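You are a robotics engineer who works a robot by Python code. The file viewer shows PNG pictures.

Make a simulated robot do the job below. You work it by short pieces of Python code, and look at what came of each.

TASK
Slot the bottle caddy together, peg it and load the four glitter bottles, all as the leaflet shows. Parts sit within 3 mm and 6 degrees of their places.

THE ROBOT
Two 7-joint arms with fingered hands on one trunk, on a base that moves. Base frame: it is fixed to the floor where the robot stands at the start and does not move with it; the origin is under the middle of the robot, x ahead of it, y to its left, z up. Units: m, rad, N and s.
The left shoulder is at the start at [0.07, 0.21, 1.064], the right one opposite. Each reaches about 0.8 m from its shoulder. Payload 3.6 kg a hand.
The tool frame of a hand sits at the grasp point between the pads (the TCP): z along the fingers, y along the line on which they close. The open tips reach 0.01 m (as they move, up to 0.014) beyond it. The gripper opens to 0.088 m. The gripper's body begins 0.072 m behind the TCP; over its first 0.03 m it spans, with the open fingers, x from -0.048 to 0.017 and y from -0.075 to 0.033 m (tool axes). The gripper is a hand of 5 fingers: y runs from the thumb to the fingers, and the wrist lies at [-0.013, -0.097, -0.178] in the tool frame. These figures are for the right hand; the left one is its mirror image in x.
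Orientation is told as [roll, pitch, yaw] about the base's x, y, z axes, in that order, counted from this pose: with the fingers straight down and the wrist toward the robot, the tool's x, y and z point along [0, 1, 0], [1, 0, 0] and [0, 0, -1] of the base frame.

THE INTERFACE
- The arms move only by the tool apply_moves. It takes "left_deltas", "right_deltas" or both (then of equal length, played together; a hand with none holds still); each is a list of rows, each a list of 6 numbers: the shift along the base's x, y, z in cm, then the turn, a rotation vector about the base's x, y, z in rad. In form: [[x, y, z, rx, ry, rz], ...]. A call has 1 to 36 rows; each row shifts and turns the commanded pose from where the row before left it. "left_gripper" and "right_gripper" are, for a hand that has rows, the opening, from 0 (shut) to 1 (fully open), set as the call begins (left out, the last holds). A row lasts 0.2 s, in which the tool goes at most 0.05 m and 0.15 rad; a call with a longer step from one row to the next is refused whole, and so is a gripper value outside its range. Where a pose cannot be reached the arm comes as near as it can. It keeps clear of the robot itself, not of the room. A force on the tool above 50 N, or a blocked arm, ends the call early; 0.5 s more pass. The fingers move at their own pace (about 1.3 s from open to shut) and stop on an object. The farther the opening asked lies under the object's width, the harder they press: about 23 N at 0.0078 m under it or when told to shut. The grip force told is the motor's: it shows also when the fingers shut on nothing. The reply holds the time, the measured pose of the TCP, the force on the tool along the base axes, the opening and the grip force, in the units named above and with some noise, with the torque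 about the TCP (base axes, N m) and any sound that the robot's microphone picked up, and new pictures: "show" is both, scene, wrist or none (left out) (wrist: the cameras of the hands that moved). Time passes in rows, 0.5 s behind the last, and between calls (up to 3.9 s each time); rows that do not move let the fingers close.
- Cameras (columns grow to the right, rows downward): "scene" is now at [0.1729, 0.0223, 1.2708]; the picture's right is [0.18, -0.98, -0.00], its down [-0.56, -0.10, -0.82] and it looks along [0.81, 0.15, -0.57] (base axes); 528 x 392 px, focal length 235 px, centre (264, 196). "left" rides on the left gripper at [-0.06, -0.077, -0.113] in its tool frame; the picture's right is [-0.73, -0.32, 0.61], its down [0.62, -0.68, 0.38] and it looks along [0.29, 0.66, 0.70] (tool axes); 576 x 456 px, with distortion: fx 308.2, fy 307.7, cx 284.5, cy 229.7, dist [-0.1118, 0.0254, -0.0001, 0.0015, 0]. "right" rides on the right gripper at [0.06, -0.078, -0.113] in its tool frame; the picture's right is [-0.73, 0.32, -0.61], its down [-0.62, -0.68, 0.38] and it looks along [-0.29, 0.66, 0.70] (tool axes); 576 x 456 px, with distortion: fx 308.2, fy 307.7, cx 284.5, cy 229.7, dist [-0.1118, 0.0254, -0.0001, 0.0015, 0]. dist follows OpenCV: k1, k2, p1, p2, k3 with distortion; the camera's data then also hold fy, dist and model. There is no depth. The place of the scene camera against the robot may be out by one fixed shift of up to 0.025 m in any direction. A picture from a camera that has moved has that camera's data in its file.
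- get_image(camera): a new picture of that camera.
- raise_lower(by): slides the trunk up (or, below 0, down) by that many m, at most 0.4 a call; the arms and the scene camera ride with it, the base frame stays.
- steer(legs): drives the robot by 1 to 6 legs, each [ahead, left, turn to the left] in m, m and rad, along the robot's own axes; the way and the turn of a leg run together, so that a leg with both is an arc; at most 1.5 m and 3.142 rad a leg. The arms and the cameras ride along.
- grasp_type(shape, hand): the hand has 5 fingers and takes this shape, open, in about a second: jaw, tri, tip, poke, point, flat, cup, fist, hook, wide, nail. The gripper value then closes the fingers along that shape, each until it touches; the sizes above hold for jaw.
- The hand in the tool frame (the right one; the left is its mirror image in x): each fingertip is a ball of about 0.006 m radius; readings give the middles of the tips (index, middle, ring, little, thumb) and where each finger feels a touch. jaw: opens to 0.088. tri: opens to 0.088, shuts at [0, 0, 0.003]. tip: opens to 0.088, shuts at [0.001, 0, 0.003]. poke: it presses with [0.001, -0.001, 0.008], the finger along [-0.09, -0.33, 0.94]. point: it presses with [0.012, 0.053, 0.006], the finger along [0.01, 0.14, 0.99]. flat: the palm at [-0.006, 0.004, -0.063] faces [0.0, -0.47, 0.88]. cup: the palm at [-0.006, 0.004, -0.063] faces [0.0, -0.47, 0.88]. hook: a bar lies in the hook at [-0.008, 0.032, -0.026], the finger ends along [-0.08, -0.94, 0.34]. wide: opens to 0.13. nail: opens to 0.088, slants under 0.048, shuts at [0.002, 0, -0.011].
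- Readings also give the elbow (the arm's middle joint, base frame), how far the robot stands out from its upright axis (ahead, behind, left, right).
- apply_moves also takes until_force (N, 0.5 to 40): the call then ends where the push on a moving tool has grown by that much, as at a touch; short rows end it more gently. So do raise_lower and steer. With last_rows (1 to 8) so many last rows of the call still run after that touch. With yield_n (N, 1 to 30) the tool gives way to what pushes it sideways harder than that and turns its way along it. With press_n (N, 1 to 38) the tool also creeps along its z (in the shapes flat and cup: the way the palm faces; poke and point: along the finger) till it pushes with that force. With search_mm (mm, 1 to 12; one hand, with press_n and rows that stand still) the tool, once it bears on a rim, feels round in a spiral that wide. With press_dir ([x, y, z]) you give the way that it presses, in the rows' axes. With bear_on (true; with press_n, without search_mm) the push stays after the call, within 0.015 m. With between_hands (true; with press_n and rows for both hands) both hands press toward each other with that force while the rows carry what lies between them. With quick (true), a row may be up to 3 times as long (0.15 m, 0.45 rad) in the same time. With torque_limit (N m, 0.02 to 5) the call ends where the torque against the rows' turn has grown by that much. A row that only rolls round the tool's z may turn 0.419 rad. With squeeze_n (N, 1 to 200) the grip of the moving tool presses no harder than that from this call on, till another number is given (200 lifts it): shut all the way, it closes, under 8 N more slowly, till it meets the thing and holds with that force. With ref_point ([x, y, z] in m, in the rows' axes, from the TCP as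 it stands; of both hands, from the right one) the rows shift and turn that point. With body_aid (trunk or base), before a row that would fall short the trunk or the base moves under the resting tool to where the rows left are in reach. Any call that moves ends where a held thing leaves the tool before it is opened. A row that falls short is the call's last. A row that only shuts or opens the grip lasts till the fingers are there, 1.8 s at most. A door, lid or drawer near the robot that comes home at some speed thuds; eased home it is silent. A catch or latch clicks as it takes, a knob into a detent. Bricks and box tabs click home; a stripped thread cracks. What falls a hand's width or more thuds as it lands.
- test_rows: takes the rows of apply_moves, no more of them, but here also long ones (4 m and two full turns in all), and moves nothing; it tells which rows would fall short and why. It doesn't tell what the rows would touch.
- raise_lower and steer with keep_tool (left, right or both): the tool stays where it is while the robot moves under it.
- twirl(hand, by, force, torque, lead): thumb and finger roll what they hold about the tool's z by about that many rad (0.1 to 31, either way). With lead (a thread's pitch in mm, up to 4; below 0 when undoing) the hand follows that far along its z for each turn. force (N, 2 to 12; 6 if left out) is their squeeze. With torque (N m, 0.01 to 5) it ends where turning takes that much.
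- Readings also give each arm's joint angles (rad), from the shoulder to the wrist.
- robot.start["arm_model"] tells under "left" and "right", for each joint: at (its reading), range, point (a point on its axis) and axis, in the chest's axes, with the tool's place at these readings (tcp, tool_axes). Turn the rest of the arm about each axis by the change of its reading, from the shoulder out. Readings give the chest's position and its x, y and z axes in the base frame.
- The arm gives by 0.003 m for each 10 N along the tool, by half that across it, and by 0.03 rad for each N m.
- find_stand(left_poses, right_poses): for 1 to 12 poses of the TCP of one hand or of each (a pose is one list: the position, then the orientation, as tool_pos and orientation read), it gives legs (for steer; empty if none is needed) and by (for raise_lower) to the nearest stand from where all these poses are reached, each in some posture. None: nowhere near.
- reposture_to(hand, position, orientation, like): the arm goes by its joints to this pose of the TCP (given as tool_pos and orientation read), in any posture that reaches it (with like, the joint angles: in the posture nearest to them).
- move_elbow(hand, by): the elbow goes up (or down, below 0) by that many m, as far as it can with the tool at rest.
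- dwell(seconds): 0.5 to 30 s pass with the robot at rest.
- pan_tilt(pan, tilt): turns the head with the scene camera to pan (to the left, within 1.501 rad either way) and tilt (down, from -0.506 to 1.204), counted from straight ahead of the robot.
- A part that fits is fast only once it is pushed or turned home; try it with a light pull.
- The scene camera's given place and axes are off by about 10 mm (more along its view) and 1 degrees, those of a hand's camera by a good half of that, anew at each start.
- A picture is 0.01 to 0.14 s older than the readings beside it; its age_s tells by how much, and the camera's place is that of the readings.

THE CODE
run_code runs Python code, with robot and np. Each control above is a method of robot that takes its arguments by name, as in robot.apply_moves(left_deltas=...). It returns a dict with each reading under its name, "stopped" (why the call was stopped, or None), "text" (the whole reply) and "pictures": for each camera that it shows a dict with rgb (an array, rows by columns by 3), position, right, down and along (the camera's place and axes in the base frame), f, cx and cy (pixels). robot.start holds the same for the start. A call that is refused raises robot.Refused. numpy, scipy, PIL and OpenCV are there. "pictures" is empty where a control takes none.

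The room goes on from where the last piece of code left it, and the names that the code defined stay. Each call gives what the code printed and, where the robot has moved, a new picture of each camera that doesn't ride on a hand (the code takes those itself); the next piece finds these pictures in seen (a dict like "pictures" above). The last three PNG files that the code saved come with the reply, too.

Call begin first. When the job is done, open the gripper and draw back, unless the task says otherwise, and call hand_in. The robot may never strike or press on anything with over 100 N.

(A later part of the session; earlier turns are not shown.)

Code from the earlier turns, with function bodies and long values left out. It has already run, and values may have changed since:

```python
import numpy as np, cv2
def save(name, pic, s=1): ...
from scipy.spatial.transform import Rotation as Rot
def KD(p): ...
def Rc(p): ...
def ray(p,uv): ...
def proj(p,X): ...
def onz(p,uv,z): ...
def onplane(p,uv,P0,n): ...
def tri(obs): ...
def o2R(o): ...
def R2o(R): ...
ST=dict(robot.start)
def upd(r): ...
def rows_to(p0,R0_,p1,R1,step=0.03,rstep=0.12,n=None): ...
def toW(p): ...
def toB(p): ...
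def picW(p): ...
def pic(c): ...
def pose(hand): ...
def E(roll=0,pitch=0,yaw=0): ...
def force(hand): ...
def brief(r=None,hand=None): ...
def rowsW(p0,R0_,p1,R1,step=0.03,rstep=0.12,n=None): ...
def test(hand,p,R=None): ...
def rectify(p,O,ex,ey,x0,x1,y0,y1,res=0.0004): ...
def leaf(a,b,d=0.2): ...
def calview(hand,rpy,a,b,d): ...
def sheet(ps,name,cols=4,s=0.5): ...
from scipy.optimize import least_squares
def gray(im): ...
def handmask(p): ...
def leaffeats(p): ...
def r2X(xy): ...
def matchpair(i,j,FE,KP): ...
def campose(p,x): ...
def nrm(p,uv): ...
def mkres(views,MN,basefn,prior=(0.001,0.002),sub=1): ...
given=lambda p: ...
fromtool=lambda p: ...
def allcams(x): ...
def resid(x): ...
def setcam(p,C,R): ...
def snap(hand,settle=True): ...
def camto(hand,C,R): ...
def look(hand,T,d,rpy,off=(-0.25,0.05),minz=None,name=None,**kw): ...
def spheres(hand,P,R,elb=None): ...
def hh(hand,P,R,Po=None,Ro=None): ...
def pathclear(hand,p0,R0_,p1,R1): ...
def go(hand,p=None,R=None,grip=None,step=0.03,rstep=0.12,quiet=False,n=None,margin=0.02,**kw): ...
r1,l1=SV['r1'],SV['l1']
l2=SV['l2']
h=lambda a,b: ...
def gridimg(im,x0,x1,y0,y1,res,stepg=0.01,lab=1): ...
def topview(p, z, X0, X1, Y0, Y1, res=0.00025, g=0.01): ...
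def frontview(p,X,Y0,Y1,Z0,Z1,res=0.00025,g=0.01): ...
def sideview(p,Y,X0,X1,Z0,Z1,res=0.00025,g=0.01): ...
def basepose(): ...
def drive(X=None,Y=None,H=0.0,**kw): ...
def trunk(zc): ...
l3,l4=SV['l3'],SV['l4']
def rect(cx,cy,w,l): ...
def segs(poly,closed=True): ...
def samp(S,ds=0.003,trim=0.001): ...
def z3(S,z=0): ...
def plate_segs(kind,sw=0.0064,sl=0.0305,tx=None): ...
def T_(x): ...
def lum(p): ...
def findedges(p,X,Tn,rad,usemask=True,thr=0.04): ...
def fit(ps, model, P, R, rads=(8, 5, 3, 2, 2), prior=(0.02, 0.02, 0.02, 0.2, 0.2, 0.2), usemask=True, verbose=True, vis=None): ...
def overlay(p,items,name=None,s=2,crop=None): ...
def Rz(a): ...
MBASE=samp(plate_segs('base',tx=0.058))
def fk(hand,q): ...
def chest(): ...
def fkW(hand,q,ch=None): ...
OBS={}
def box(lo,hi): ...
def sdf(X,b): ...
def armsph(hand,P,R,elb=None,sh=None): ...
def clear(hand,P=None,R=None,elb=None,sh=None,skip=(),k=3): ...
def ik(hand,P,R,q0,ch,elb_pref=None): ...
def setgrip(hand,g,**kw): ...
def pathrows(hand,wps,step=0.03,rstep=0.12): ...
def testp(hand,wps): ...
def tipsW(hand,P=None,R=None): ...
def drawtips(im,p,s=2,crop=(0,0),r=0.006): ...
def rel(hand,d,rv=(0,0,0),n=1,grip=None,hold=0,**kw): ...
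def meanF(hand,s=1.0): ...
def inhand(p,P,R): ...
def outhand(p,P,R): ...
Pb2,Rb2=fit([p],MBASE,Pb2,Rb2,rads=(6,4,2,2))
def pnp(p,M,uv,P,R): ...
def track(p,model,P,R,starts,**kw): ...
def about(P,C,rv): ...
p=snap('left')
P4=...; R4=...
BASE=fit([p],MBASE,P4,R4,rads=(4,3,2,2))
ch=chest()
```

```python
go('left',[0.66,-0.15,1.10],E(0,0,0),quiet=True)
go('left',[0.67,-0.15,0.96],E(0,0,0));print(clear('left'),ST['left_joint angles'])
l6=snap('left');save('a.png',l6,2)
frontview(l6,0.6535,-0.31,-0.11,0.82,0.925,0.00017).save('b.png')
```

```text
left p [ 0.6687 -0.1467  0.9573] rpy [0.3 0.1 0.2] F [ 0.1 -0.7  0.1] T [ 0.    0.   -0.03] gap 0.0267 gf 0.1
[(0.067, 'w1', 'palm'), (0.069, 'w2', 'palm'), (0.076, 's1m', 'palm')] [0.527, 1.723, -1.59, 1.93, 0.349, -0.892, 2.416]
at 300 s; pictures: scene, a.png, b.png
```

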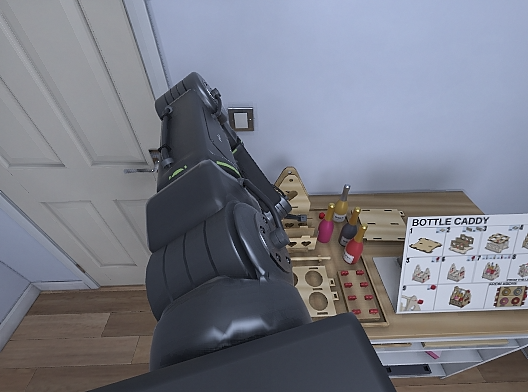

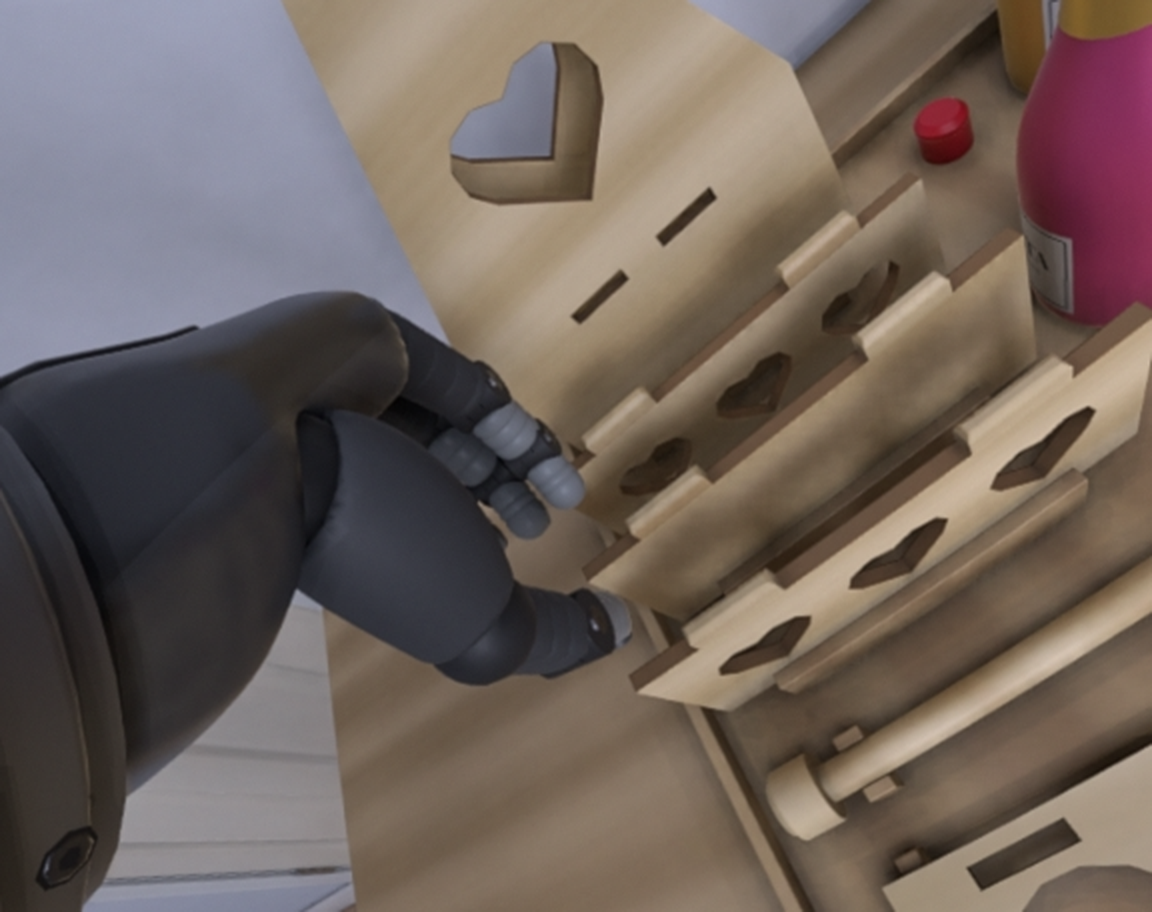

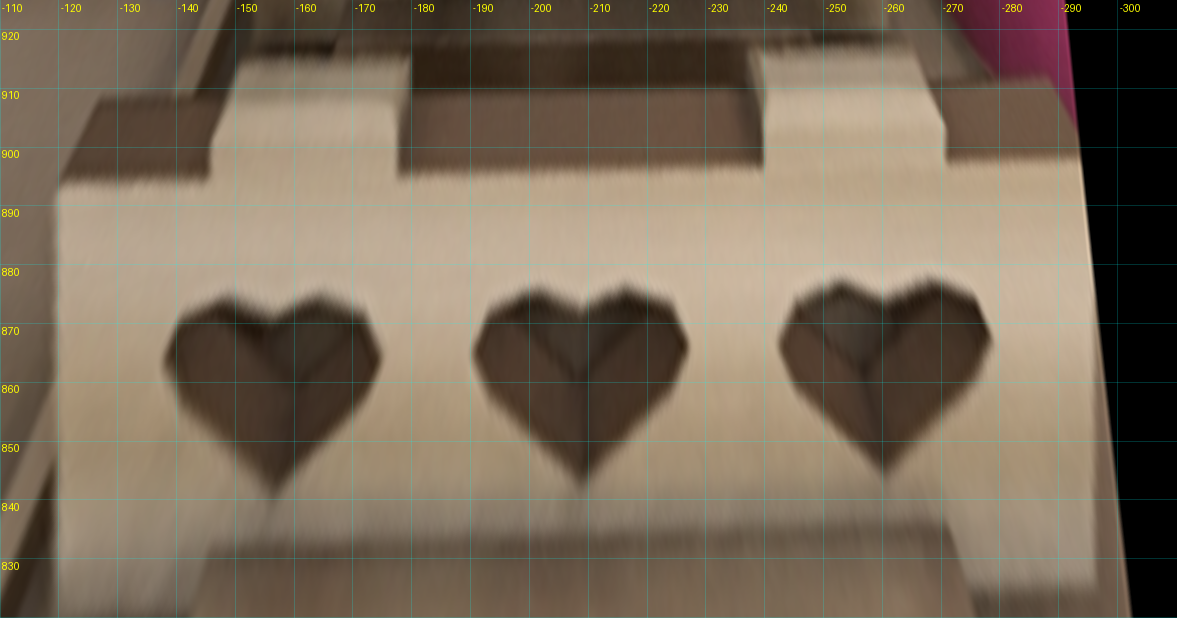

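```python
def sampN(S,N):
    P=[];T=[]
    for (a,b),n in zip(S,N):
        L=np.linalg.norm(b-a);tr=min(0.001,L*0.2)
        for t in (tr+(np.arange(n)+0.5)*(L-2*tr)/n)/L: P.append(a+(b-a)*t);T.append((b-a)/L)
    return np.array(P),np.array(T)
def yz(S,x): return [(np.r_[x,a],np.r_[x,b]) for a,b in S]
def heart(hp,cy=0):
    hp=np.array(hp).reshape(-1,2).copy();hp[0,0]=0;hp[-1,0]=0
    return np.vstack([hp,(hp[-2:0:-1]*[-1,1])])+[cy,0]
def wall_segs(w,hearts=True,bottom=True):
    L,H,t=w[:3];S=[]
    for z,sg in((H,1),(0,-1)):
        for a,b in[(-L,-0.06),(-0.03,0.03),(0.06,L)]:
            if sg>0 or bottom or abs(a)>0.05: S+=segs([[a,z],[b,z]],False)
        if sg>0 or bottom:
            for y in(-0.06,-0.03,0.03,0.06): S+=segs([[y,z],[y,z+sg*t]],False)
    for y in(-L,L): S+=segs([[y,0],[y,H]],False)
    if hearts:
        for cy in(-w[3],0,w[3]): S+=segs(heart(w[4:],cy))
    return S
def side_segs(w,low=True):
    W,zs,y1,z1,y2,Ht,zu,zl,zh,rh=w[:10];S=[]
    for s in(-1,1):
        S+=segs([[s*W,0],[s*W,zs],[s*y1,z1],[s*y2,Ht]],False)
        S+=segs(rect(s*0.022,zu,0.0265,0.0064))
        if low:S+=segs(rect(s*0.058,zl,0.0265,0.0064))
    S+=segs([[-y2,Ht],[y2,Ht]],False)
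    if low:S+=segs([[-W,0],[W,0]],False)
    an=(np.arange(12)+0.5)*np.pi/6;S+=segs(np.c_[rh*np.cos(an),zh+rh*np.sin(an)])
    return S+segs(heart(w[10:]))
def fitshape(ps,fn,w0,poses,sig,rads=(4,3,2,1.5,1.5),pp=(0.003,0.003,0.003,0.01,0.01,0.01),usemask=True,vis=None):
    w0=np.array(w0,float);N=[max(1,int(np.linalg.norm(b-a)/0.002)) for a,b in fn(w0)];nw=len(w0);x=np.zeros(nw+6*len(ps))
    for rad in rads:
        D=[];M,Tn=sampN(fn(w0+x[:nw]),N)
        def PR(x,k):
            y=x[nw+6*k:nw+6*k+6];return poses[k][0]+y[:3],Rot.from_rotvec(y[3:]).as_matrix()@poses[k][1]
        for k,p in enumerate(ps):
            P,R=PR(x,k);e,n,ok=findedges(p,P+M@R.T,Tn@R.T,rad,usemask)
            if vis: ok&=vis(p,P+M@R.T)
            D.append((e[ok],n[ok],ok))
        sc=max(0.25,rad/6)
        def f(x):
            M,_=sampN(fn(w0+x[:nw]),N);o=[]
            for k,p in enumerate(ps):
                P,R=PR(x,k);e,n,ok=D[k];o.append(((proj(p,P+M[ok]@R.T)-e)*n).sum(1))
            a=np.concatenate(o);f.a=a
            return np.r_[np.sign(a)*sc*np.sqrt(np.log1p((a/sc)**2)),x[:nw]/np.array(sig)*0.3,(x[nw:].reshape(-1,6)/np.array(pp)).ravel()*0.3]
        x=least_squares(f,x,x_scale=0.001,max_nfev=12).x
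    f(x);print('shape',((w0+x[:nw])*1000).round(1),'med',np.median(np.abs(f.a)).round(2))
    out=[PR(x,k) for k in range(len(ps))]
    for P,R in out: print('  ',(P*1000).round(1),Rot.from_matrix(R).as_euler('xyz',degrees=True).round(2))
    return w0+x[:nw],out
w0=np.array([85,70,4,50, 0,18.4, 14.7,33, 17.5,41.8, 16.5,46.5, 12.5,50.3, 7.2,51.2, 0,46.8])/1000
P0=(np.array([0.6545,-0.2083,0.833]),Rz(0.55))
WW,o=fitshape([l6,l3,r1],lambda w:yz(wall_segs(w,True,False),-0.003),w0,[P0]*3,[0.002,0.002,1e-5,0.001]+[0.002]*14,rads=(6,4,3,2,1.5))
MW=samp(yz(wall_segs(WW),-0.003),0.002)
overlay(l6,[(MW,*o[0])],'a.png',3.5,(290,130,576,380))
```

```text
shape [84.8 70.2  4.  50.1  0.  18.7 14.9 33.7 17.9 40.9 15.4 47.  13.7 48.8  7.4 51.3  0.  48.1] med 0.06
   [ 653.9 -208.6  832.4] [-0.09 -0.03  0.5 ]
   [ 655.7 -208.9  833.6] [ 0.01 -0.06  0.49]
   [ 655.6 -207.8  832.9] [-0.05 -0.02  0.47]
at 300 s; pictures: a.png
```

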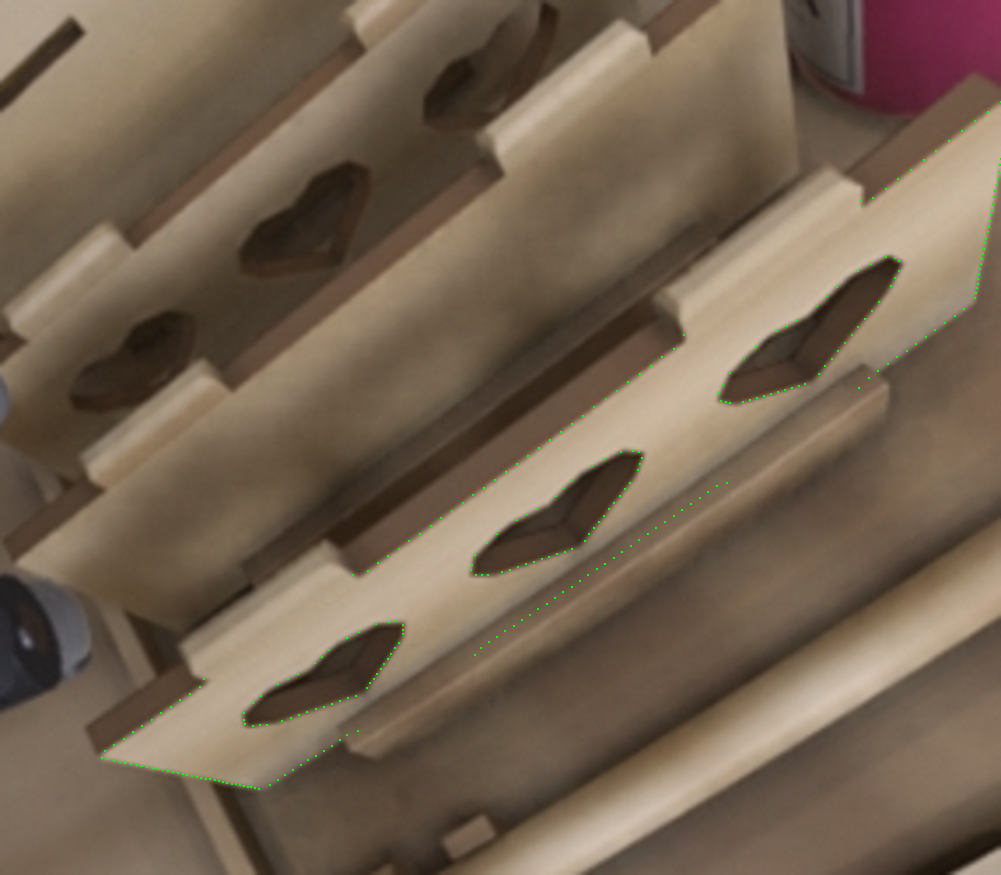

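```python
WW[0]=0.085;WW[1]=0.070;WW[3]=0.05
def wallmodel(hearts,bottom=True):
    def m(c):
        s=1 if c[0]>0 else -1
        S=yz(wall_segs(WW,hearts,bottom),0.003*s)
        if c[2]>0.08:
            for a,b in[(-0.085,-0.062),(-0.028,0.028),(0.062,0.085)]: S+=yz(segs([[a,0.07],[b,0.07]],False),-0.003*s)
            for y in(-0.085,0.085): S.append((np.array([-0.003,y,0.07]),np.array([0.003,y,0.07])))
        return samp(S,0.002,0.0008)
    return m
WP=wallmodel(False);WH=wallmodel(True)
W1=fit([l6],wallmodel(True,False),[0.654,-0.2085,0.8325],Rz(0.5),rads=(3,2,2))
W2=fit([l6],wallmodel(False,False),[0.696,-0.2082,0.8325],Rz(0.5),rads=(4,3,2,2),prior=(0.003,0.003,0.001,0.003,0.01,0.01))
W3=fit([l6],wallmodel(True,False),[0.738,-0.2079,0.8325],Rz(0.5),rads=(4,3,2,2),prior=(0.003,0.003,0.001,0.003,0.01,0.01))
s0=np.array([80,114,22,237,9,249,96,19,226,6.5, 0,129, 23,151, 27.8,162, 25.5,172, 19.5,178, 10.3,180, 0,176])/1000
P0=(np.array([0.7842,-0.2075,0.8268]),Rz(0.5))
SW,o=fitshape([l6,l3,l4,l2],lambda w:yz(side_segs(w,False),-0.003),s0,[P0]*4,[0.001,0.003,0.003,0.003,0.003,0.003,1e-4,0.002,0.002,0.001]+[0.003]*14,rads=(6,4,3,2,1.5),vis=lambda p,X:X[:,2]>0.90)
MS=samp(yz(side_segs(SW),-0.003),0.002)
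overlay(l4,[(MS,*o[2])],'a.png',3,(180,20,420,310))
overlay(l6,[(MS,*o[0]),(WP,*W2),(WH,*W3)],'b.png',2)
```

```text
fit [ 654.  -208.6  832.2] rpy [-0.04 -0.    0.5 ] n 309 inl 303 med 0.11
fit [ 695.9 -208.2  832.2] rpy [-0.01  0.25  0.58] n 188 inl 141 med 0.13
fit [ 738.4 -207.8  832.2] rpy [ 0.   -0.04  0.61] n 252 inl 210 med 0.14
shape [ 79.9 114.7  21.7 238.1   9.8 249.4  96.   19.  227.7   6.6  -0.  129.3  23.3 152.6  28.  161.7  26.5 171.7  19.2 179.    8.8 180.5  -0.  176.3] med 0.05
   [ 784.2 -207.5  824.3] [-0.1  -0.21  0.43]
   [ 786.1 -207.9  825.7] [-0.11 -0.36  0.31]
   [ 784.4 -207.7  825. ] [-0.09 -0.02  0.39]
   [ 785.9 -207.9  824.3] [-0.12 -0.24  0.46]
at 300 s; pictures: a.png, b.png
```

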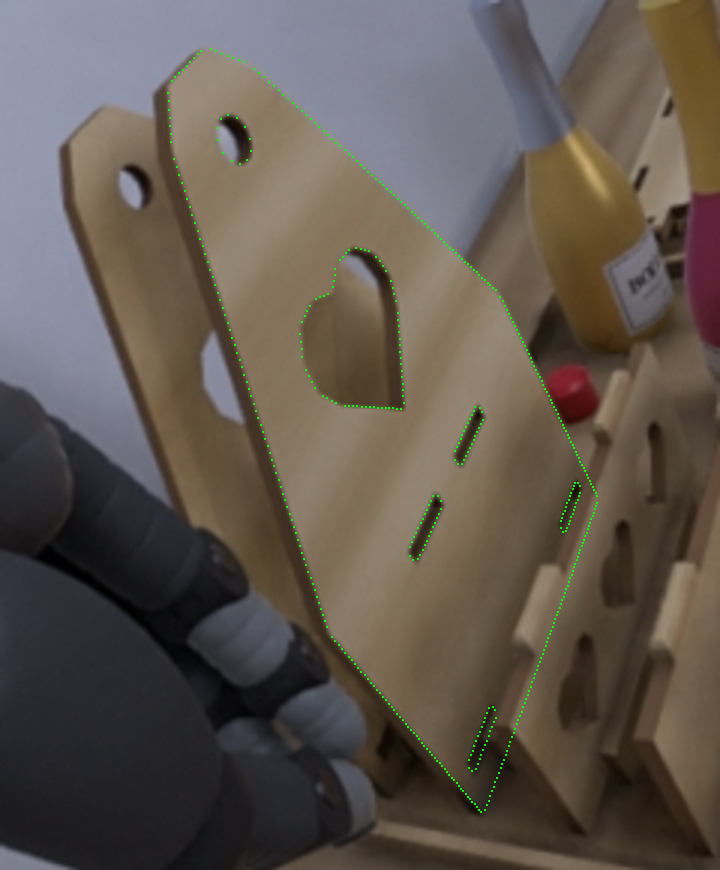

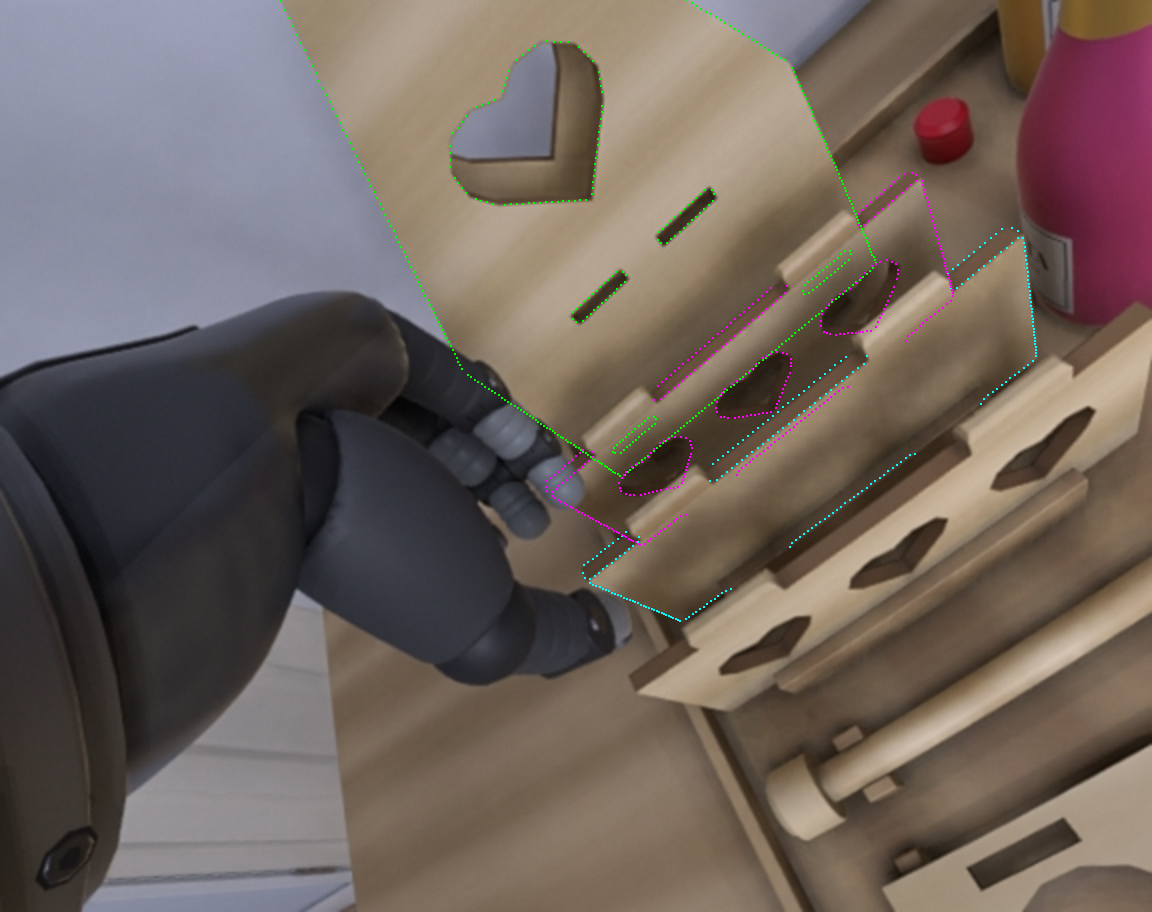

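```python
def gop(hand,p,R=None,tol=0.0008,**kw):
    if R is None:R=pose(hand)[1]
    go(hand,p,R,quiet=True,**kw)
    for i in range(2):
        s=snap(hand);e=np.array(p)-s['tP'];er=Rot.from_matrix(R@s['tR'].T).as_rotvec()
        if np.linalg.norm(e)<tol and np.linalg.norm(er)<0.006:break
        if np.linalg.norm(e)>0.015:print('gop: big error',e);break
        rel(hand,e,er,hold=1)
    else: s=snap(hand)
    print('gop err',((s['tP']-p)*1000).round(1),np.degrees(Rot.from_matrix(s['tR']@R.T).as_rotvec()).round(1));return s
upd(robot.grasp_type(shape='tri',hand='left'));setgrip('left',0.24)
Rg=Rz(0.55)@E(0,0,0);Pg=np.array([0.6962,-0.2082,0.8325+0.07-0.013])
s=gop('left',Pg+[0,0,0.035],Rg)
W2=fit([s],wallmodel(False,False),*W2,rads=(4,3,2,2),prior=(0.003,0.003,0.001,0.003,0.01,0.01))
r=rel('left',[0,0,-0.035],n=10,until_force=2.5);brief(r,'left')
p=snap('left');W2=fit([p],wallmodel(False,False),*W2,rads=(4,3,2,2),prior=(0.003,0.003,0.001,0.003,0.01,0.01))
print(((tipsW('left',p['tP'],p['tR'])-W2[0])@W2[1]*1000).round(1))
drawtips(overlay(p,[(WP,*W2)]),p).save('a.png')
```

```text
gop err [ 1.2 -0.2 -0.2] [ 0.1  0.1 -0.3]
fit [ 696.3 -208.8  831.9] rpy [0.02 0.23 0.55] n 169 inl 138 med 0.12
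left p [ 0.6972 -0.2068  0.89  ] rpy [0.2 0.1 0.2] F [ 0.7 -0.7 -0.4] T [-0.01 -0.01  0.03] gap 0.0188 gf 0.1
fit [ 696.8 -208.4  832.7] rpy [0.04 0.4  0.55] n 165 inl 144 med 0.1
[[ 16.4  -5.6  52.8]
 [ 17.    8.3  53.3]
 [ -5.7  22.1 103.8]
 [ -6.2  31.9 109.2]
 [-15.9   1.2  54.6]]
at 309 s; pictures: scene, a.png
```

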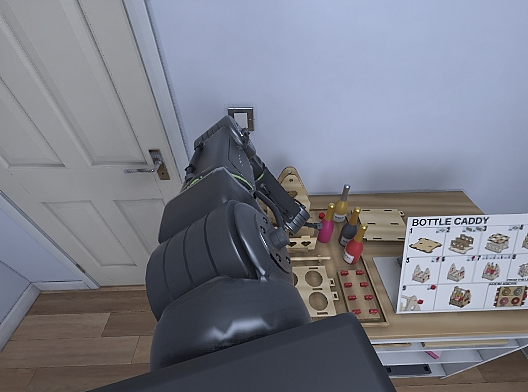

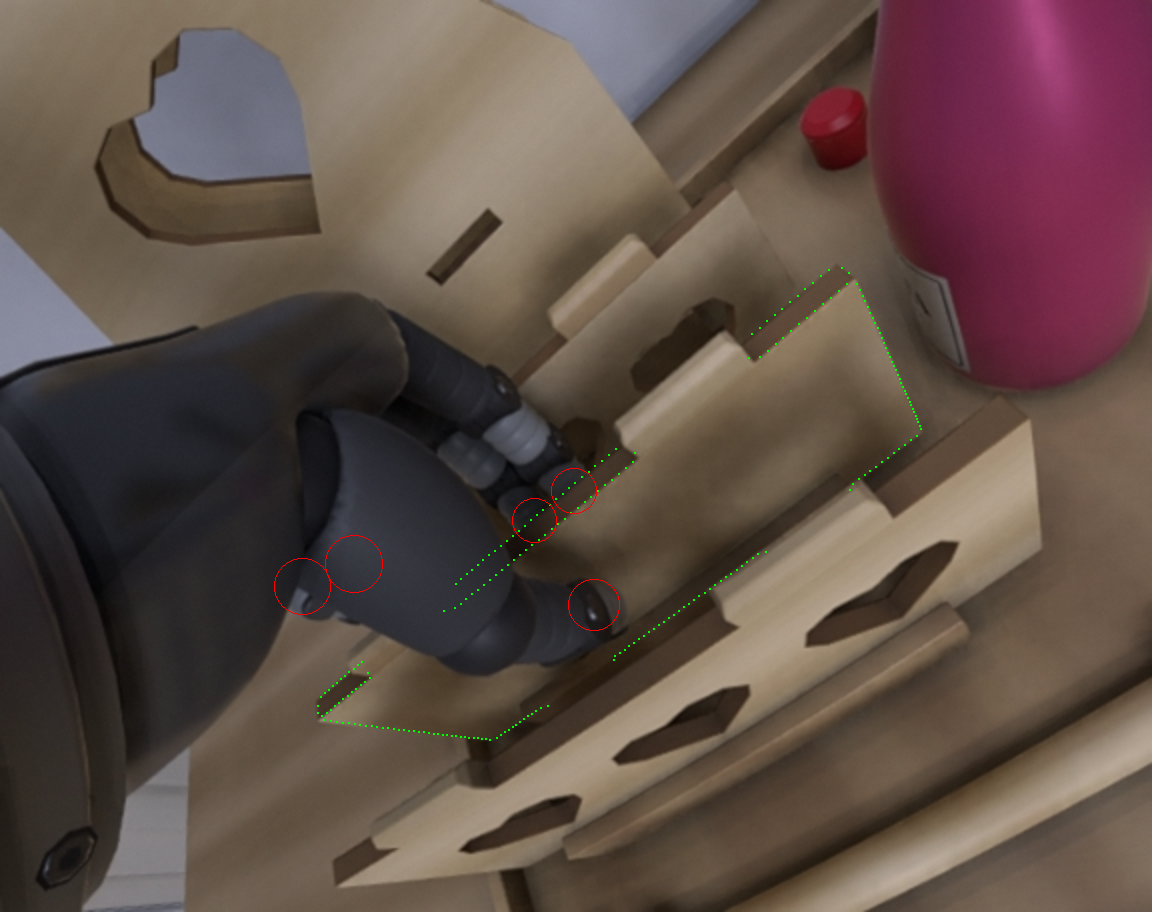

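```python
rel('left',[0,-0.001,0],hold=1)
setgrip('left',0.0,squeeze_n=6);upd(robot.dwell(seconds=0.5));setgrip('left',0.0,squeeze_n=200);print(meanF('left',1));brief(None,'left')
p=snap('left');W2=fit([p],wallmodel(False,False),*W2,rads=(4,3,2,2));IH=inhand(p,*W2)
print(((tipsW('left',p['tP'],p['tR'])-W2[0])@W2[1]*1000).round(1),ST['left_touch'])
r=rel('left',[0,0,0.03],n=8,until_force=6);brief(r,'left')
r=rel('left',[0,0,0.07],n=6);print(meanF('left',2))
p=snap('left');Pw,Rw=track(p,WP,*outhand(p,*IH),[about(outhand(p,*IH)[0],p['tP'],[0,b,0]) for b in(-6,-3,0,3,6)],rads=(6,4,2,2));IH=inhand(p,Pw,Rw)
print(((tipsW('left',p['tP'],p['tR'])-Pw)@Rw*1000).round(1))
drawtips(overlay(p,[(WP,Pw,Rw)]),p).save('a.png')
```

```text
[ 0.2169 -0.2583 -0.08  ]
left p [ 0.6984 -0.2078  0.8898] rpy [0.2 0.  0.3] F [-0.2  0.5  0.7] T [-0.01 -0.02  0.05] gap 0.0 gf 22.7
fit [ 696.1 -207.7  832.6] rpy [0.19 0.29 0.09] n 160 inl 146 med 0.12
[[  6.1  -8.2  52.7]
 [  6.1   8.   53.9]
 [ -2.5  20.1 112.2]
 [ -2.9  30.3 116.4]
 [ -6.4  -0.2  54.9]] [[-0.0074, 0.0008, 0.0035], [0.0075, 0.0006, 0.004], None, None, [0.0, -0.0058, 0.002]]
left p [ 0.6983 -0.2091  0.9203] rpy [0.2 0.1 0.2] F [ 0.1 -0.4 -0.4] T [-0.01 -0.01  0.01] gap 0.0 gf 22.7
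left_touch [[-0.007, 0.0007, 0.0035], [0.0089, 0.0016, 0.0031], None, None, [-0.0001, -0.0045, 0.0019]]
[ 0.0099  0.0938 -0.67  ]
track [ 690.8 -207.   933.4] rpy [1.99 6.33 0.81] score 160/188
[[  5.8  -6.2  53.4]
 [  7.    6.5  54.5]
 [ -8.5  22.  110.4]
 [ -9.2  32.3 114.2]
 [ -5.6  -1.7  53.5]]
at 321 s; pictures: scene, a.png
```

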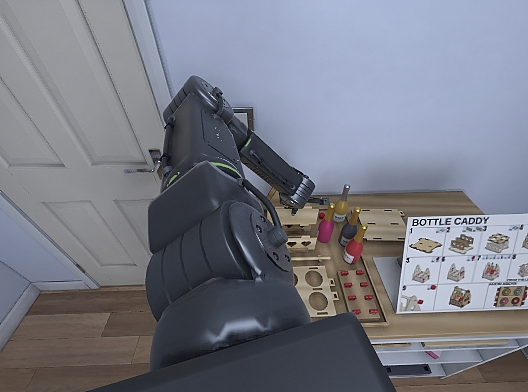

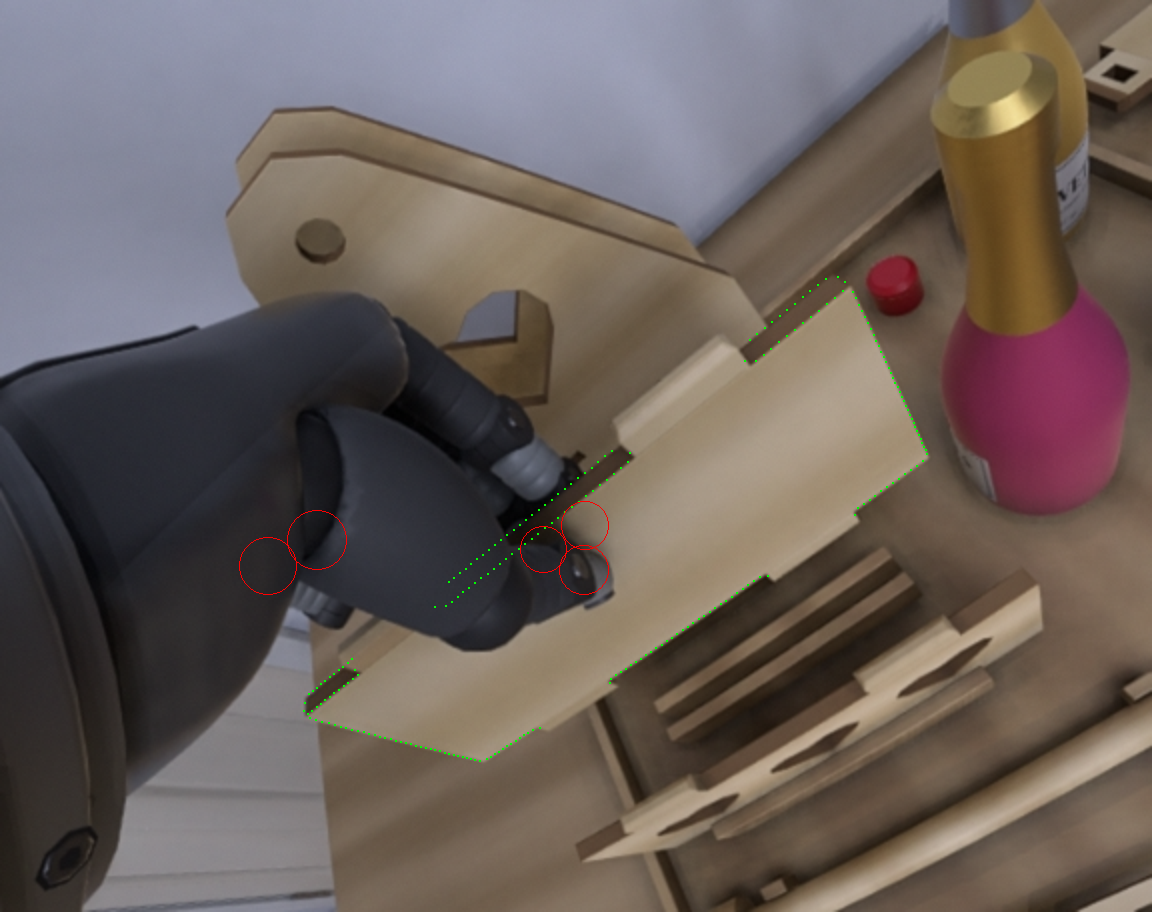

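```python
del OBS['w2']
go('left',[0.70,-0.19,1.10],E(0,0,0),quiet=True)
go('left',[0.725,-0.17,1.17],E(0,0,0));print(clear('left'))
drive(0.07,-0.58,H=basepose()[2]);brief(None,'left');print(clear('left'))
def handfor(IH,Pw,Rw):
    R=Rw@IH[1].T;return np.array(Pw)-R@IH[0],R
def Ry(a): return Rot.from_euler('y',a,degrees=True).as_matrix()
def Rx(a): return Rot.from_euler('x',a,degrees=True).as_matrix()
Pb,Rb=np.array([0.7571,-0.5818,0.8415]),Rz(-2.55)
Ph,Rh=handfor(IH,Pb+[0,0,0.04],Rb@Ry(4));print(Ph,np.degrees(R2o(Rh)))
print(testp('left',[([0.775,-0.60,1.12],Rh),([0.775,-0.59,1.0],Rh),(Ph,Rh),(Ph-[0,0,0.04],Rh)]))
go('left',[0.775,-0.60,1.12],Rh,quiet=True);print(clear('left'))
go('left',[0.775,-0.59,1.02],Rh,quiet=True);print(clear('left'))
go('left',[0.775,-0.585,0.96],Rh);print(clear('left'),ST['left_joint angles'])
p=snap('left');save('a.png',p,2)
```

```text
left p [ 0.7265 -0.1705  1.1705] rpy [-0.5  0.2  0.2] F [-0.3 -0.  -0.3] T [ 0.01  0.   -0.03] gap 0.0 gf 23.1
left_touch [[-0.0061, 0.0009, 0.0033], [0.0093, 0.0011, 0.0016], None, None, [0.0007, -0.0055, 0.002]]
[(0.123, 's1t', 'palm'), (0.142, 's2t', 'palm'), (0.176, 's1m', 'palm')]
base [ 0.0738 -0.5882 -1.3152] None
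left p [ 0.7528 -0.6984  1.1691] rpy [-0.2  0.1  0.7] F [-0.2 -0.3 -0.6] T [ 0.02 -0.    0.01] gap 0.0 gf 23.2
[(0.166, 'wall', 'palm'), (0.187, 'leaflet', 'palm'), (0.278, 'leafstand', 'palm')]
[ 0.7625 -0.5821  0.938 ] [-1.8564 -2.2665 -2.9441]
(6, 'every row is in reach')
[(0.145, 'wall', 'palm'), (0.163, 'leaflet', 'cam'), (0.194, 'goldn', 'palm')]
[(0.092, 'leaflet', 'cam'), (0.13, 'goldn', 'palm'), (0.141, 'silvern', 'palm')]
left p [ 0.775  -0.5848  0.9573] rpy [-1.7 -2.1 -3. ] F [ 0.6 -0.1 -0.2] T [-0.04  0.02  0.01] gap 0.0 gf 23.0
left_touch [[-0.006, -0.0019, 0.002], [0.0095, 0.0025, 0.0034], None, None, [0.0014, -0.0066, 0.0024]]
[(0.054, 'leaflet', 'wrist'), (0.108, 'goldn', 'palm'), (0.11, 'silvern', 'body')] [1.246, 1.885, -2.316, 1.634, 0.15, -0.511, 2.306]
at 332 s; pictures: scene, a.png
```

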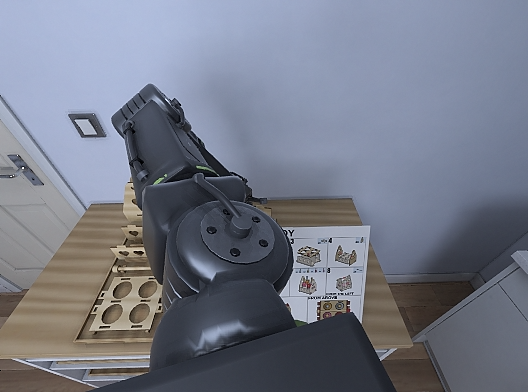

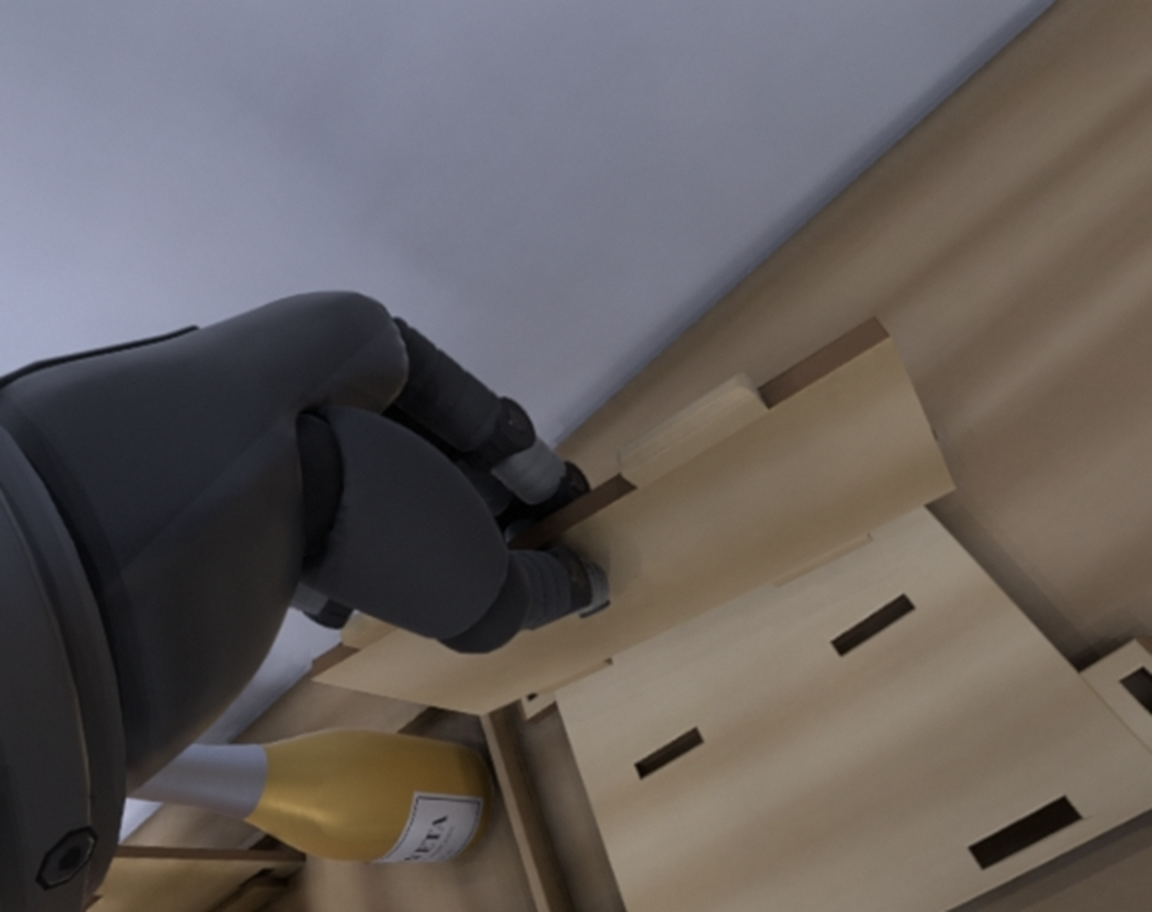

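```python
Pw,Rw=pnp(p,[[-.003,-.085,.07],[-.003,.085,.07],[-.003,-.085,0],[-.003,-.03,.07],[-.003,-.06,.07],[-.003,.085,0]],[(890,338),(313,683),(955,490),(637,488),(769,409),(481,715)],*outhand(p,*IH))
Pw,Rw=fit([p],WP,Pw,Rw,rads=(3,2,2));IH=inhand(p,Pw,Rw)
print(((tipsW('left',p['tP'],p['tR'])-Pw)@Rw*1000).round(1),ST['left_touch'],(p['tips']*1000).round(1))
upd(robot.dwell(seconds=3))
p=snap('left');Pw,Rw=fit([p],WP,Pw,Rw,rads=(5,3,2,2));IH=inhand(p,Pw,Rw)
print(((tipsW('left',p['tP'],p['tR'])-Pw)@Rw*1000).round(1),ST['left_touch'])
```

```text
pnp res 1.1
fit [ 772.2 -584.7  901.2] rpy [ -1.6  -0.  -12.6] n 153 inl 151 med 0.07
[[  6.   -7.6  54. ]
 [  6.9   7.8  54.1]
 [ -6.8  18.4 111.5]
 [ -9.   28.3 115.7]
 [ -5.8  -1.7  54.8]] [[-0.0059, -0.001, 0.0032], [0.0091, 0.0019, 0.0029], None, None, [0.0003, -0.0053, 0.0012]] [[ -7.3   1.6   2.7]
 [  7.7   5.1   2.7]
 [ 20.2  -4.2 -55.2]
 [ 30.4  -4.6 -59.4]
 [  0.4  -9.    1.4]]
fit [ 770.2 -585.9  901.2] rpy [ -2.63   2.74 -13.5 ] n 158 inl 157 med 0.06
[[  7.5  -5.9  53.6]
 [  7.    8.1  54.3]
 [-10.9  17.9 111.5]
 [-13.5  27.8 115.7]
 [ -6.   -1.4  54.8]] [[-0.0063, 0.0004, 0.0034], [0.0064, 0.0016, 0.0032], None, None, [-0.0003, -0.0049, 0.0019]]
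at 336 s; pictures: scene
```

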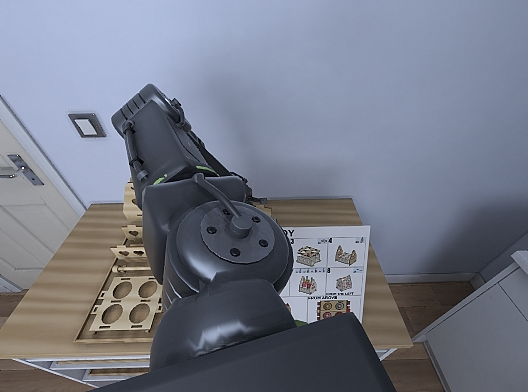

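```python
def watch(hand,model,n=5,dt=1.0,rads=(7,4,2,2)):
    global IH
    for i in range(n):
        upd(robot.dwell(seconds=dt));p=snap(hand,False);P0,R0_=outhand(p,*IH)
        Pw,Rw=track(p,model,P0,R0_,[about(P0,p['tP'],[0,b,0]) for b in(-3,0,3)],rads=rads);IH=inhand(p,Pw,Rw)
        print('    t',ST['time'],'gf',ST[hand+'_gripper_force'],(p['tips'][[0,1,4]]*1000).round(1).tolist())
    return p,Pw,Rw
watch('left',WP,3,0.5)
setgrip('left',0.0,squeeze_n=10)
p,Pw,Rw=watch('left',WP,5,1.0)
```

```text
track [ 770.9 -583.   889.6] rpy [-0.06 10.17 -8.77] score 27/63
    t 336.1 gf 23.1 [[-7.2, 4.0, 3.6], [8.4, 3.7, 2.8], [-2.2, -7.7, 2.4]]
track [ 768.9 -581.6  894.8] rpy [ 0.47 12.39 -8.28] score 28/55
    t 336.6 gf 23.0 [[-7.2, 4.0, 3.6], [8.4, 3.7, 2.8], [-2.2, -7.7, 2.4]]
track [ 769.6 -581.8  896.5] rpy [-0.01 11.87 -8.62] score 29/53
    t 337.1 gf 22.5 [[-7.2, 4.0, 3.6], [8.4, 3.7, 2.8], [-1.1, -8.6, 1.9]]
track [ 766.2 -587.6  908.3] rpy [ -4.51   4.74 -12.41] score 68/83
    t 338.9 gf 10.0 [[-6.8, 4.1, 3.8], [6.6, 6.3, 3.0], [-0.3, -8.6, 2.1]]
track [ 769.9 -585.2  901. ] rpy [ -2.06   3.65 -10.96] score 134/151
    t 339.9 gf 9.9 [[-6.8, 4.1, 3.8], [6.6, 6.3, 3.0], [-0.3, -8.6, 2.1]]
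track [ 769.9 -585.2  901. ] rpy [ -2.06   3.65 -10.95] score 134/151
    t 340.9 gf 9.6 [[-6.8, 4.1, 3.8], [6.6, 6.3, 3.0], [-0.3, -8.6, 2.1]]
track [ 767.4 -583.3  900.8] rpy [-0.37  6.31 -7.02] score 44/93
    t 341.9 gf 10.0 [[-6.8, 4.1, 3.8], [7.0, 4.9, 3.0], [0.0, -8.4, 2.3]]
track [ 771.2 -585.1  900.7] rpy [-0.88  1.98 -6.09] score 140/160
    t 342.9 gf 10.1 [[-6.8, 4.1, 3.8], [6.5, 5.7, 2.5], [0.0, -8.4, 2.3]]
at 343 s; pictures: scene
```

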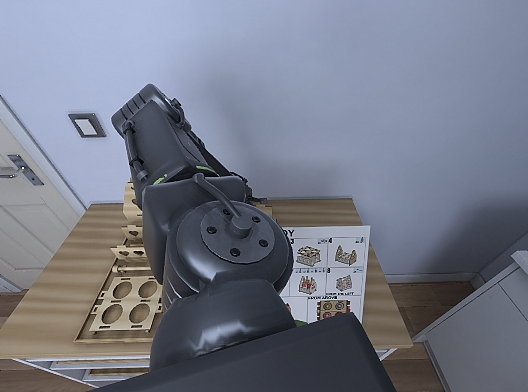

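```python
def trackin(p,model,IH,rads=(7,4,2,2),good=0.8,wide=True,**kw):
    P0,R0_=outhand(p,*IH);best=None
    starts=[(0,0,0)]+([(0,b,c) for b,c in[(0,3),(0,-3),(3,0),(-3,0),(3,3),(-3,-3),(3,-3),(-3,3),(0,6),(0,-6),(6,0),(-6,0)]]+[(a,0,c) for a in(-3,3) for c in(-4,0,4)] if wide else [])
    for st in starts:
        dP,dR=about(P0,p['tP'],R0_@np.array(st,float))
        Pn,Rn=fit([p],model,P0+dP,dR@R0_,verbose=False,rads=rads,**kw)
        M,Tn=model(Rn.T@(p['position']-Pn)) if callable(model) else model
        X=Pn+M@Rn.T;e,n,ok=findedges(p,X,Tn@Rn.T,2,kw.get('usemask',True));r=np.abs(((proj(p,X)-e)*n).sum(1))
        sc=(ok*np.exp(-(r/0.35)**2)).sum()
        if best is None or sc>best[0]:best=(sc,Pn,Rn,ok.sum())
        if sc>good*ok.sum() and sc>100:break
    sc,Pn,Rn,n=best;print('in-hand',(Pn*1000).round(1),'rpy',Rot.from_matrix(Rn).as_euler('xyz',degrees=True).round(2),'score %.0f/%d'%(sc,n))
    return Pn,Rn
def watch(hand,model,n=5,dt=1.0):
    global IH
    for i in range(n):
        upd(robot.dwell(seconds=dt));p=snap(hand,False)
        Pw,Rw=trackin(p,model,IH);IH=inhand(p,Pw,Rw)
        print('    t',ST['time'],'gf',ST[hand+'_gripper_force'],(p['tips'][[0,1,4]]*1000).round(1).tolist())
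    return p,Pw,Rw
p,Pw,Rw=watch('left',WP,8,1.0)
```

```text
in-hand [ 771.3 -585.1  900.7] rpy [-0.88  1.97 -6.09] score 141/160
    t 343.9 gf 10.2 [[-6.8, 4.1, 3.8], [6.5, 5.7, 2.5], [0.0, -8.4, 2.3]]
in-hand [ 769.9 -584.1  900.5] rpy [-0.33  3.76 -8.11] score 138/155
    t 344.9 gf 9.8 [[-6.8, 4.1, 3.8], [6.5, 6.1, 2.8], [0.7, -9.0, 3.2]]
in-hand [ 769.9 -584.1  900.5] rpy [-0.33  3.76 -8.11] score 140/156
    t 345.9 gf 10.3 [[-6.8, 4.1, 3.8], [6.5, 6.1, 2.8], [0.7, -9.0, 3.2]]
in-hand [ 769.9 -584.1  900.5] rpy [-0.32  3.75 -8.11] score 139/156
    t 346.9 gf 10.3 [[-6.8, 4.1, 3.8], [6.5, 6.1, 2.8], [0.7, -9.0, 3.2]]
in-hand [ 770.  -584.1  900.5] rpy [-0.34  3.7  -8.12] score 138/154
    t 347.9 gf 10.2 [[-6.8, 4.1, 3.8], [6.5, 6.1, 2.8], [0.7, -9.0, 3.2]]
in-hand [ 769.9 -584.1  900.5] rpy [-0.33  3.77 -8.12] score 140/156
    t 348.9 gf 10.0 [[-6.8, 4.1, 3.8], [6.5, 6.1, 2.8], [0.7, -9.0, 3.2]]
in-hand [ 769.9 -584.1  900.5] rpy [-0.32  3.76 -8.11] score 138/155
    t 349.9 gf 10.1 [[-6.8, 4.1, 3.8], [6.5, 6.1, 2.8], [0.7, -9.0, 3.2]]
in-hand [ 770.  -586.1  900.6] rpy [-2.03  3.33 -8.35] score 138/161
    t 350.9 gf 10.4 [[-8.2, 4.0, 4.1], [6.5, 6.1, 2.8], [-1.5, -8.9, 2.6]]
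at 351 s; pictures: scene
```

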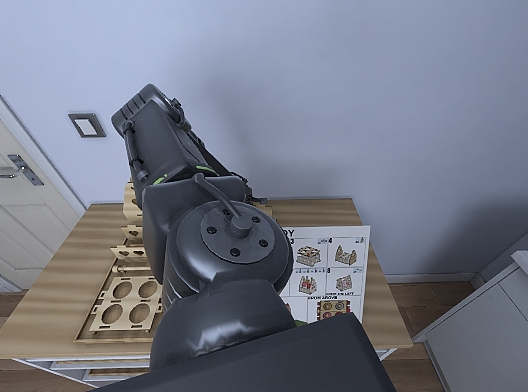

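```python
def sub(model,fn):
    m=fn(model[0]);return model[0][m],model[1][m]
MB2=samp(plate_segs('base',tx=0.058),0.002)
def basefit(p,B,xmax=-0.01,verbose=False):
    return fit([p],sub(MB2,lambda M:M[:,0]<xmax),*B,rads=(5,3,2,2),prior=(0.003,0.003,0.002,0.004,0.004,0.02),verbose=verbose)
def wallerr(W,B,x0=0):
    o=[((W[0]+W[1]@np.array([0,y,-0.006])-B[0])@B[1]-[x0,y,0])*1000 for y in(0.045,-0.045)]
    return np.array(o)
def movepart(hand,p,W,Wt,gain=1.0,maxd=0.04,n=None,**kw):
    dR=Wt[1]@W[1].T;Pn=Wt[0]+dR@(p['tP']-W[0]);d=(Pn-p['tP'])*gain;rv=Rot.from_matrix(dR).as_rotvec()*gain
    assert np.linalg.norm(d)<maxd,d
    n=n or max(1,int(np.ceil(max(np.linalg.norm(d)/0.008,np.linalg.norm(rv)/0.04))))
    return rel(hand,d,rv,n=n,**kw)
def lookwall(hand,model,B,x0=0,xmax=-0.01):
    global IH
    p=snap(hand);W=trackin(p,model,IH);IH=inhand(p,*W);Bn=basefit(p,B,xmax)
    print('   base',(Bn[0]*1000).round(1),Rot.from_matrix(Bn[1]).as_euler('xyz',degrees=True).round(2),'tabs L,R',wallerr(W,Bn,x0).round(1).tolist(),'F',toW(ST[hand+'_mean force']).round(1))
    return p,W,Bn
B=(Pb,Rb)
for hgt in(0.035,0.018,0.011):
    p,W,B=lookwall('left',WP,B)
    tilt=Rot.from_matrix(B[1].T@W[1]).as_euler('xyz',degrees=True)[1]
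    movepart('left',p,W,(B[0]+[0,0,hgt],B[1]@Ry(tilt)));print(clear('left',k=1))
p,W,B=lookwall('left',WP,B);brief(None,'left')
overlay(p,[(WP,*W),(MB2,*B)],'a.png')
```

```text
in-hand [ 770.1 -586.1  900.6] rpy [-2.02  3.26 -8.34] score 137/161
   base [ 757.3 -581.7  841.1] [-0.01  0.   -2.58] tabs L,R [[17.0, -4.2, 51.9], [8.1, -3.7, 55.1]] F [ 0.  -0.1 -0.2]
[(0.03, 'leaflet', 'wrist')]
in-hand [ 759.1 -582.2  876.5] rpy [-0.09  2.9  -2.73] score 125/145
   base [ 758.  -581.9  841.6] [ 0.    0.01 -2.62] tabs L,R [[0.9, -0.3, 28.8], [0.7, -0.3, 29.0]] F [ 0.  -0.1 -0.3]
[(0.025, 'leaflet', 'wrist')]
in-hand [ 757.1 -582.3  859.6] rpy [-0.12  2.95 -2.75] score 146/170
   base [ 757.3 -582.1  841.1] [ 0.    0.01 -2.56] tabs L,R [[-0.4, -0.2, 12.4], [-0.7, -0.2, 12.6]] F [ 0.1 -0.1 -1. ]
[(0.026, 'leaflet', 'wrist')]
in-hand [ 757.6 -582.7  852.9] rpy [-0.1   3.11 -2.31] score 152/179
   base [ 757.6 -582.3  841.2] [-0.    0.01 -2.65] tabs L,R [[-0.6, -0.4, 5.6], [-0.0, -0.4, 5.7]] F [ 0.2  0.  -0.5]
left p [ 0.7622 -0.5823  0.9104] rpy [ 0.2 -2.5  2.9] F [ 0.4  0.1 -0.1] T [-0.03 -0.   -0.02] gap 0.0001 gf 10.3
at 356 s; pictures: scene, a.png
```

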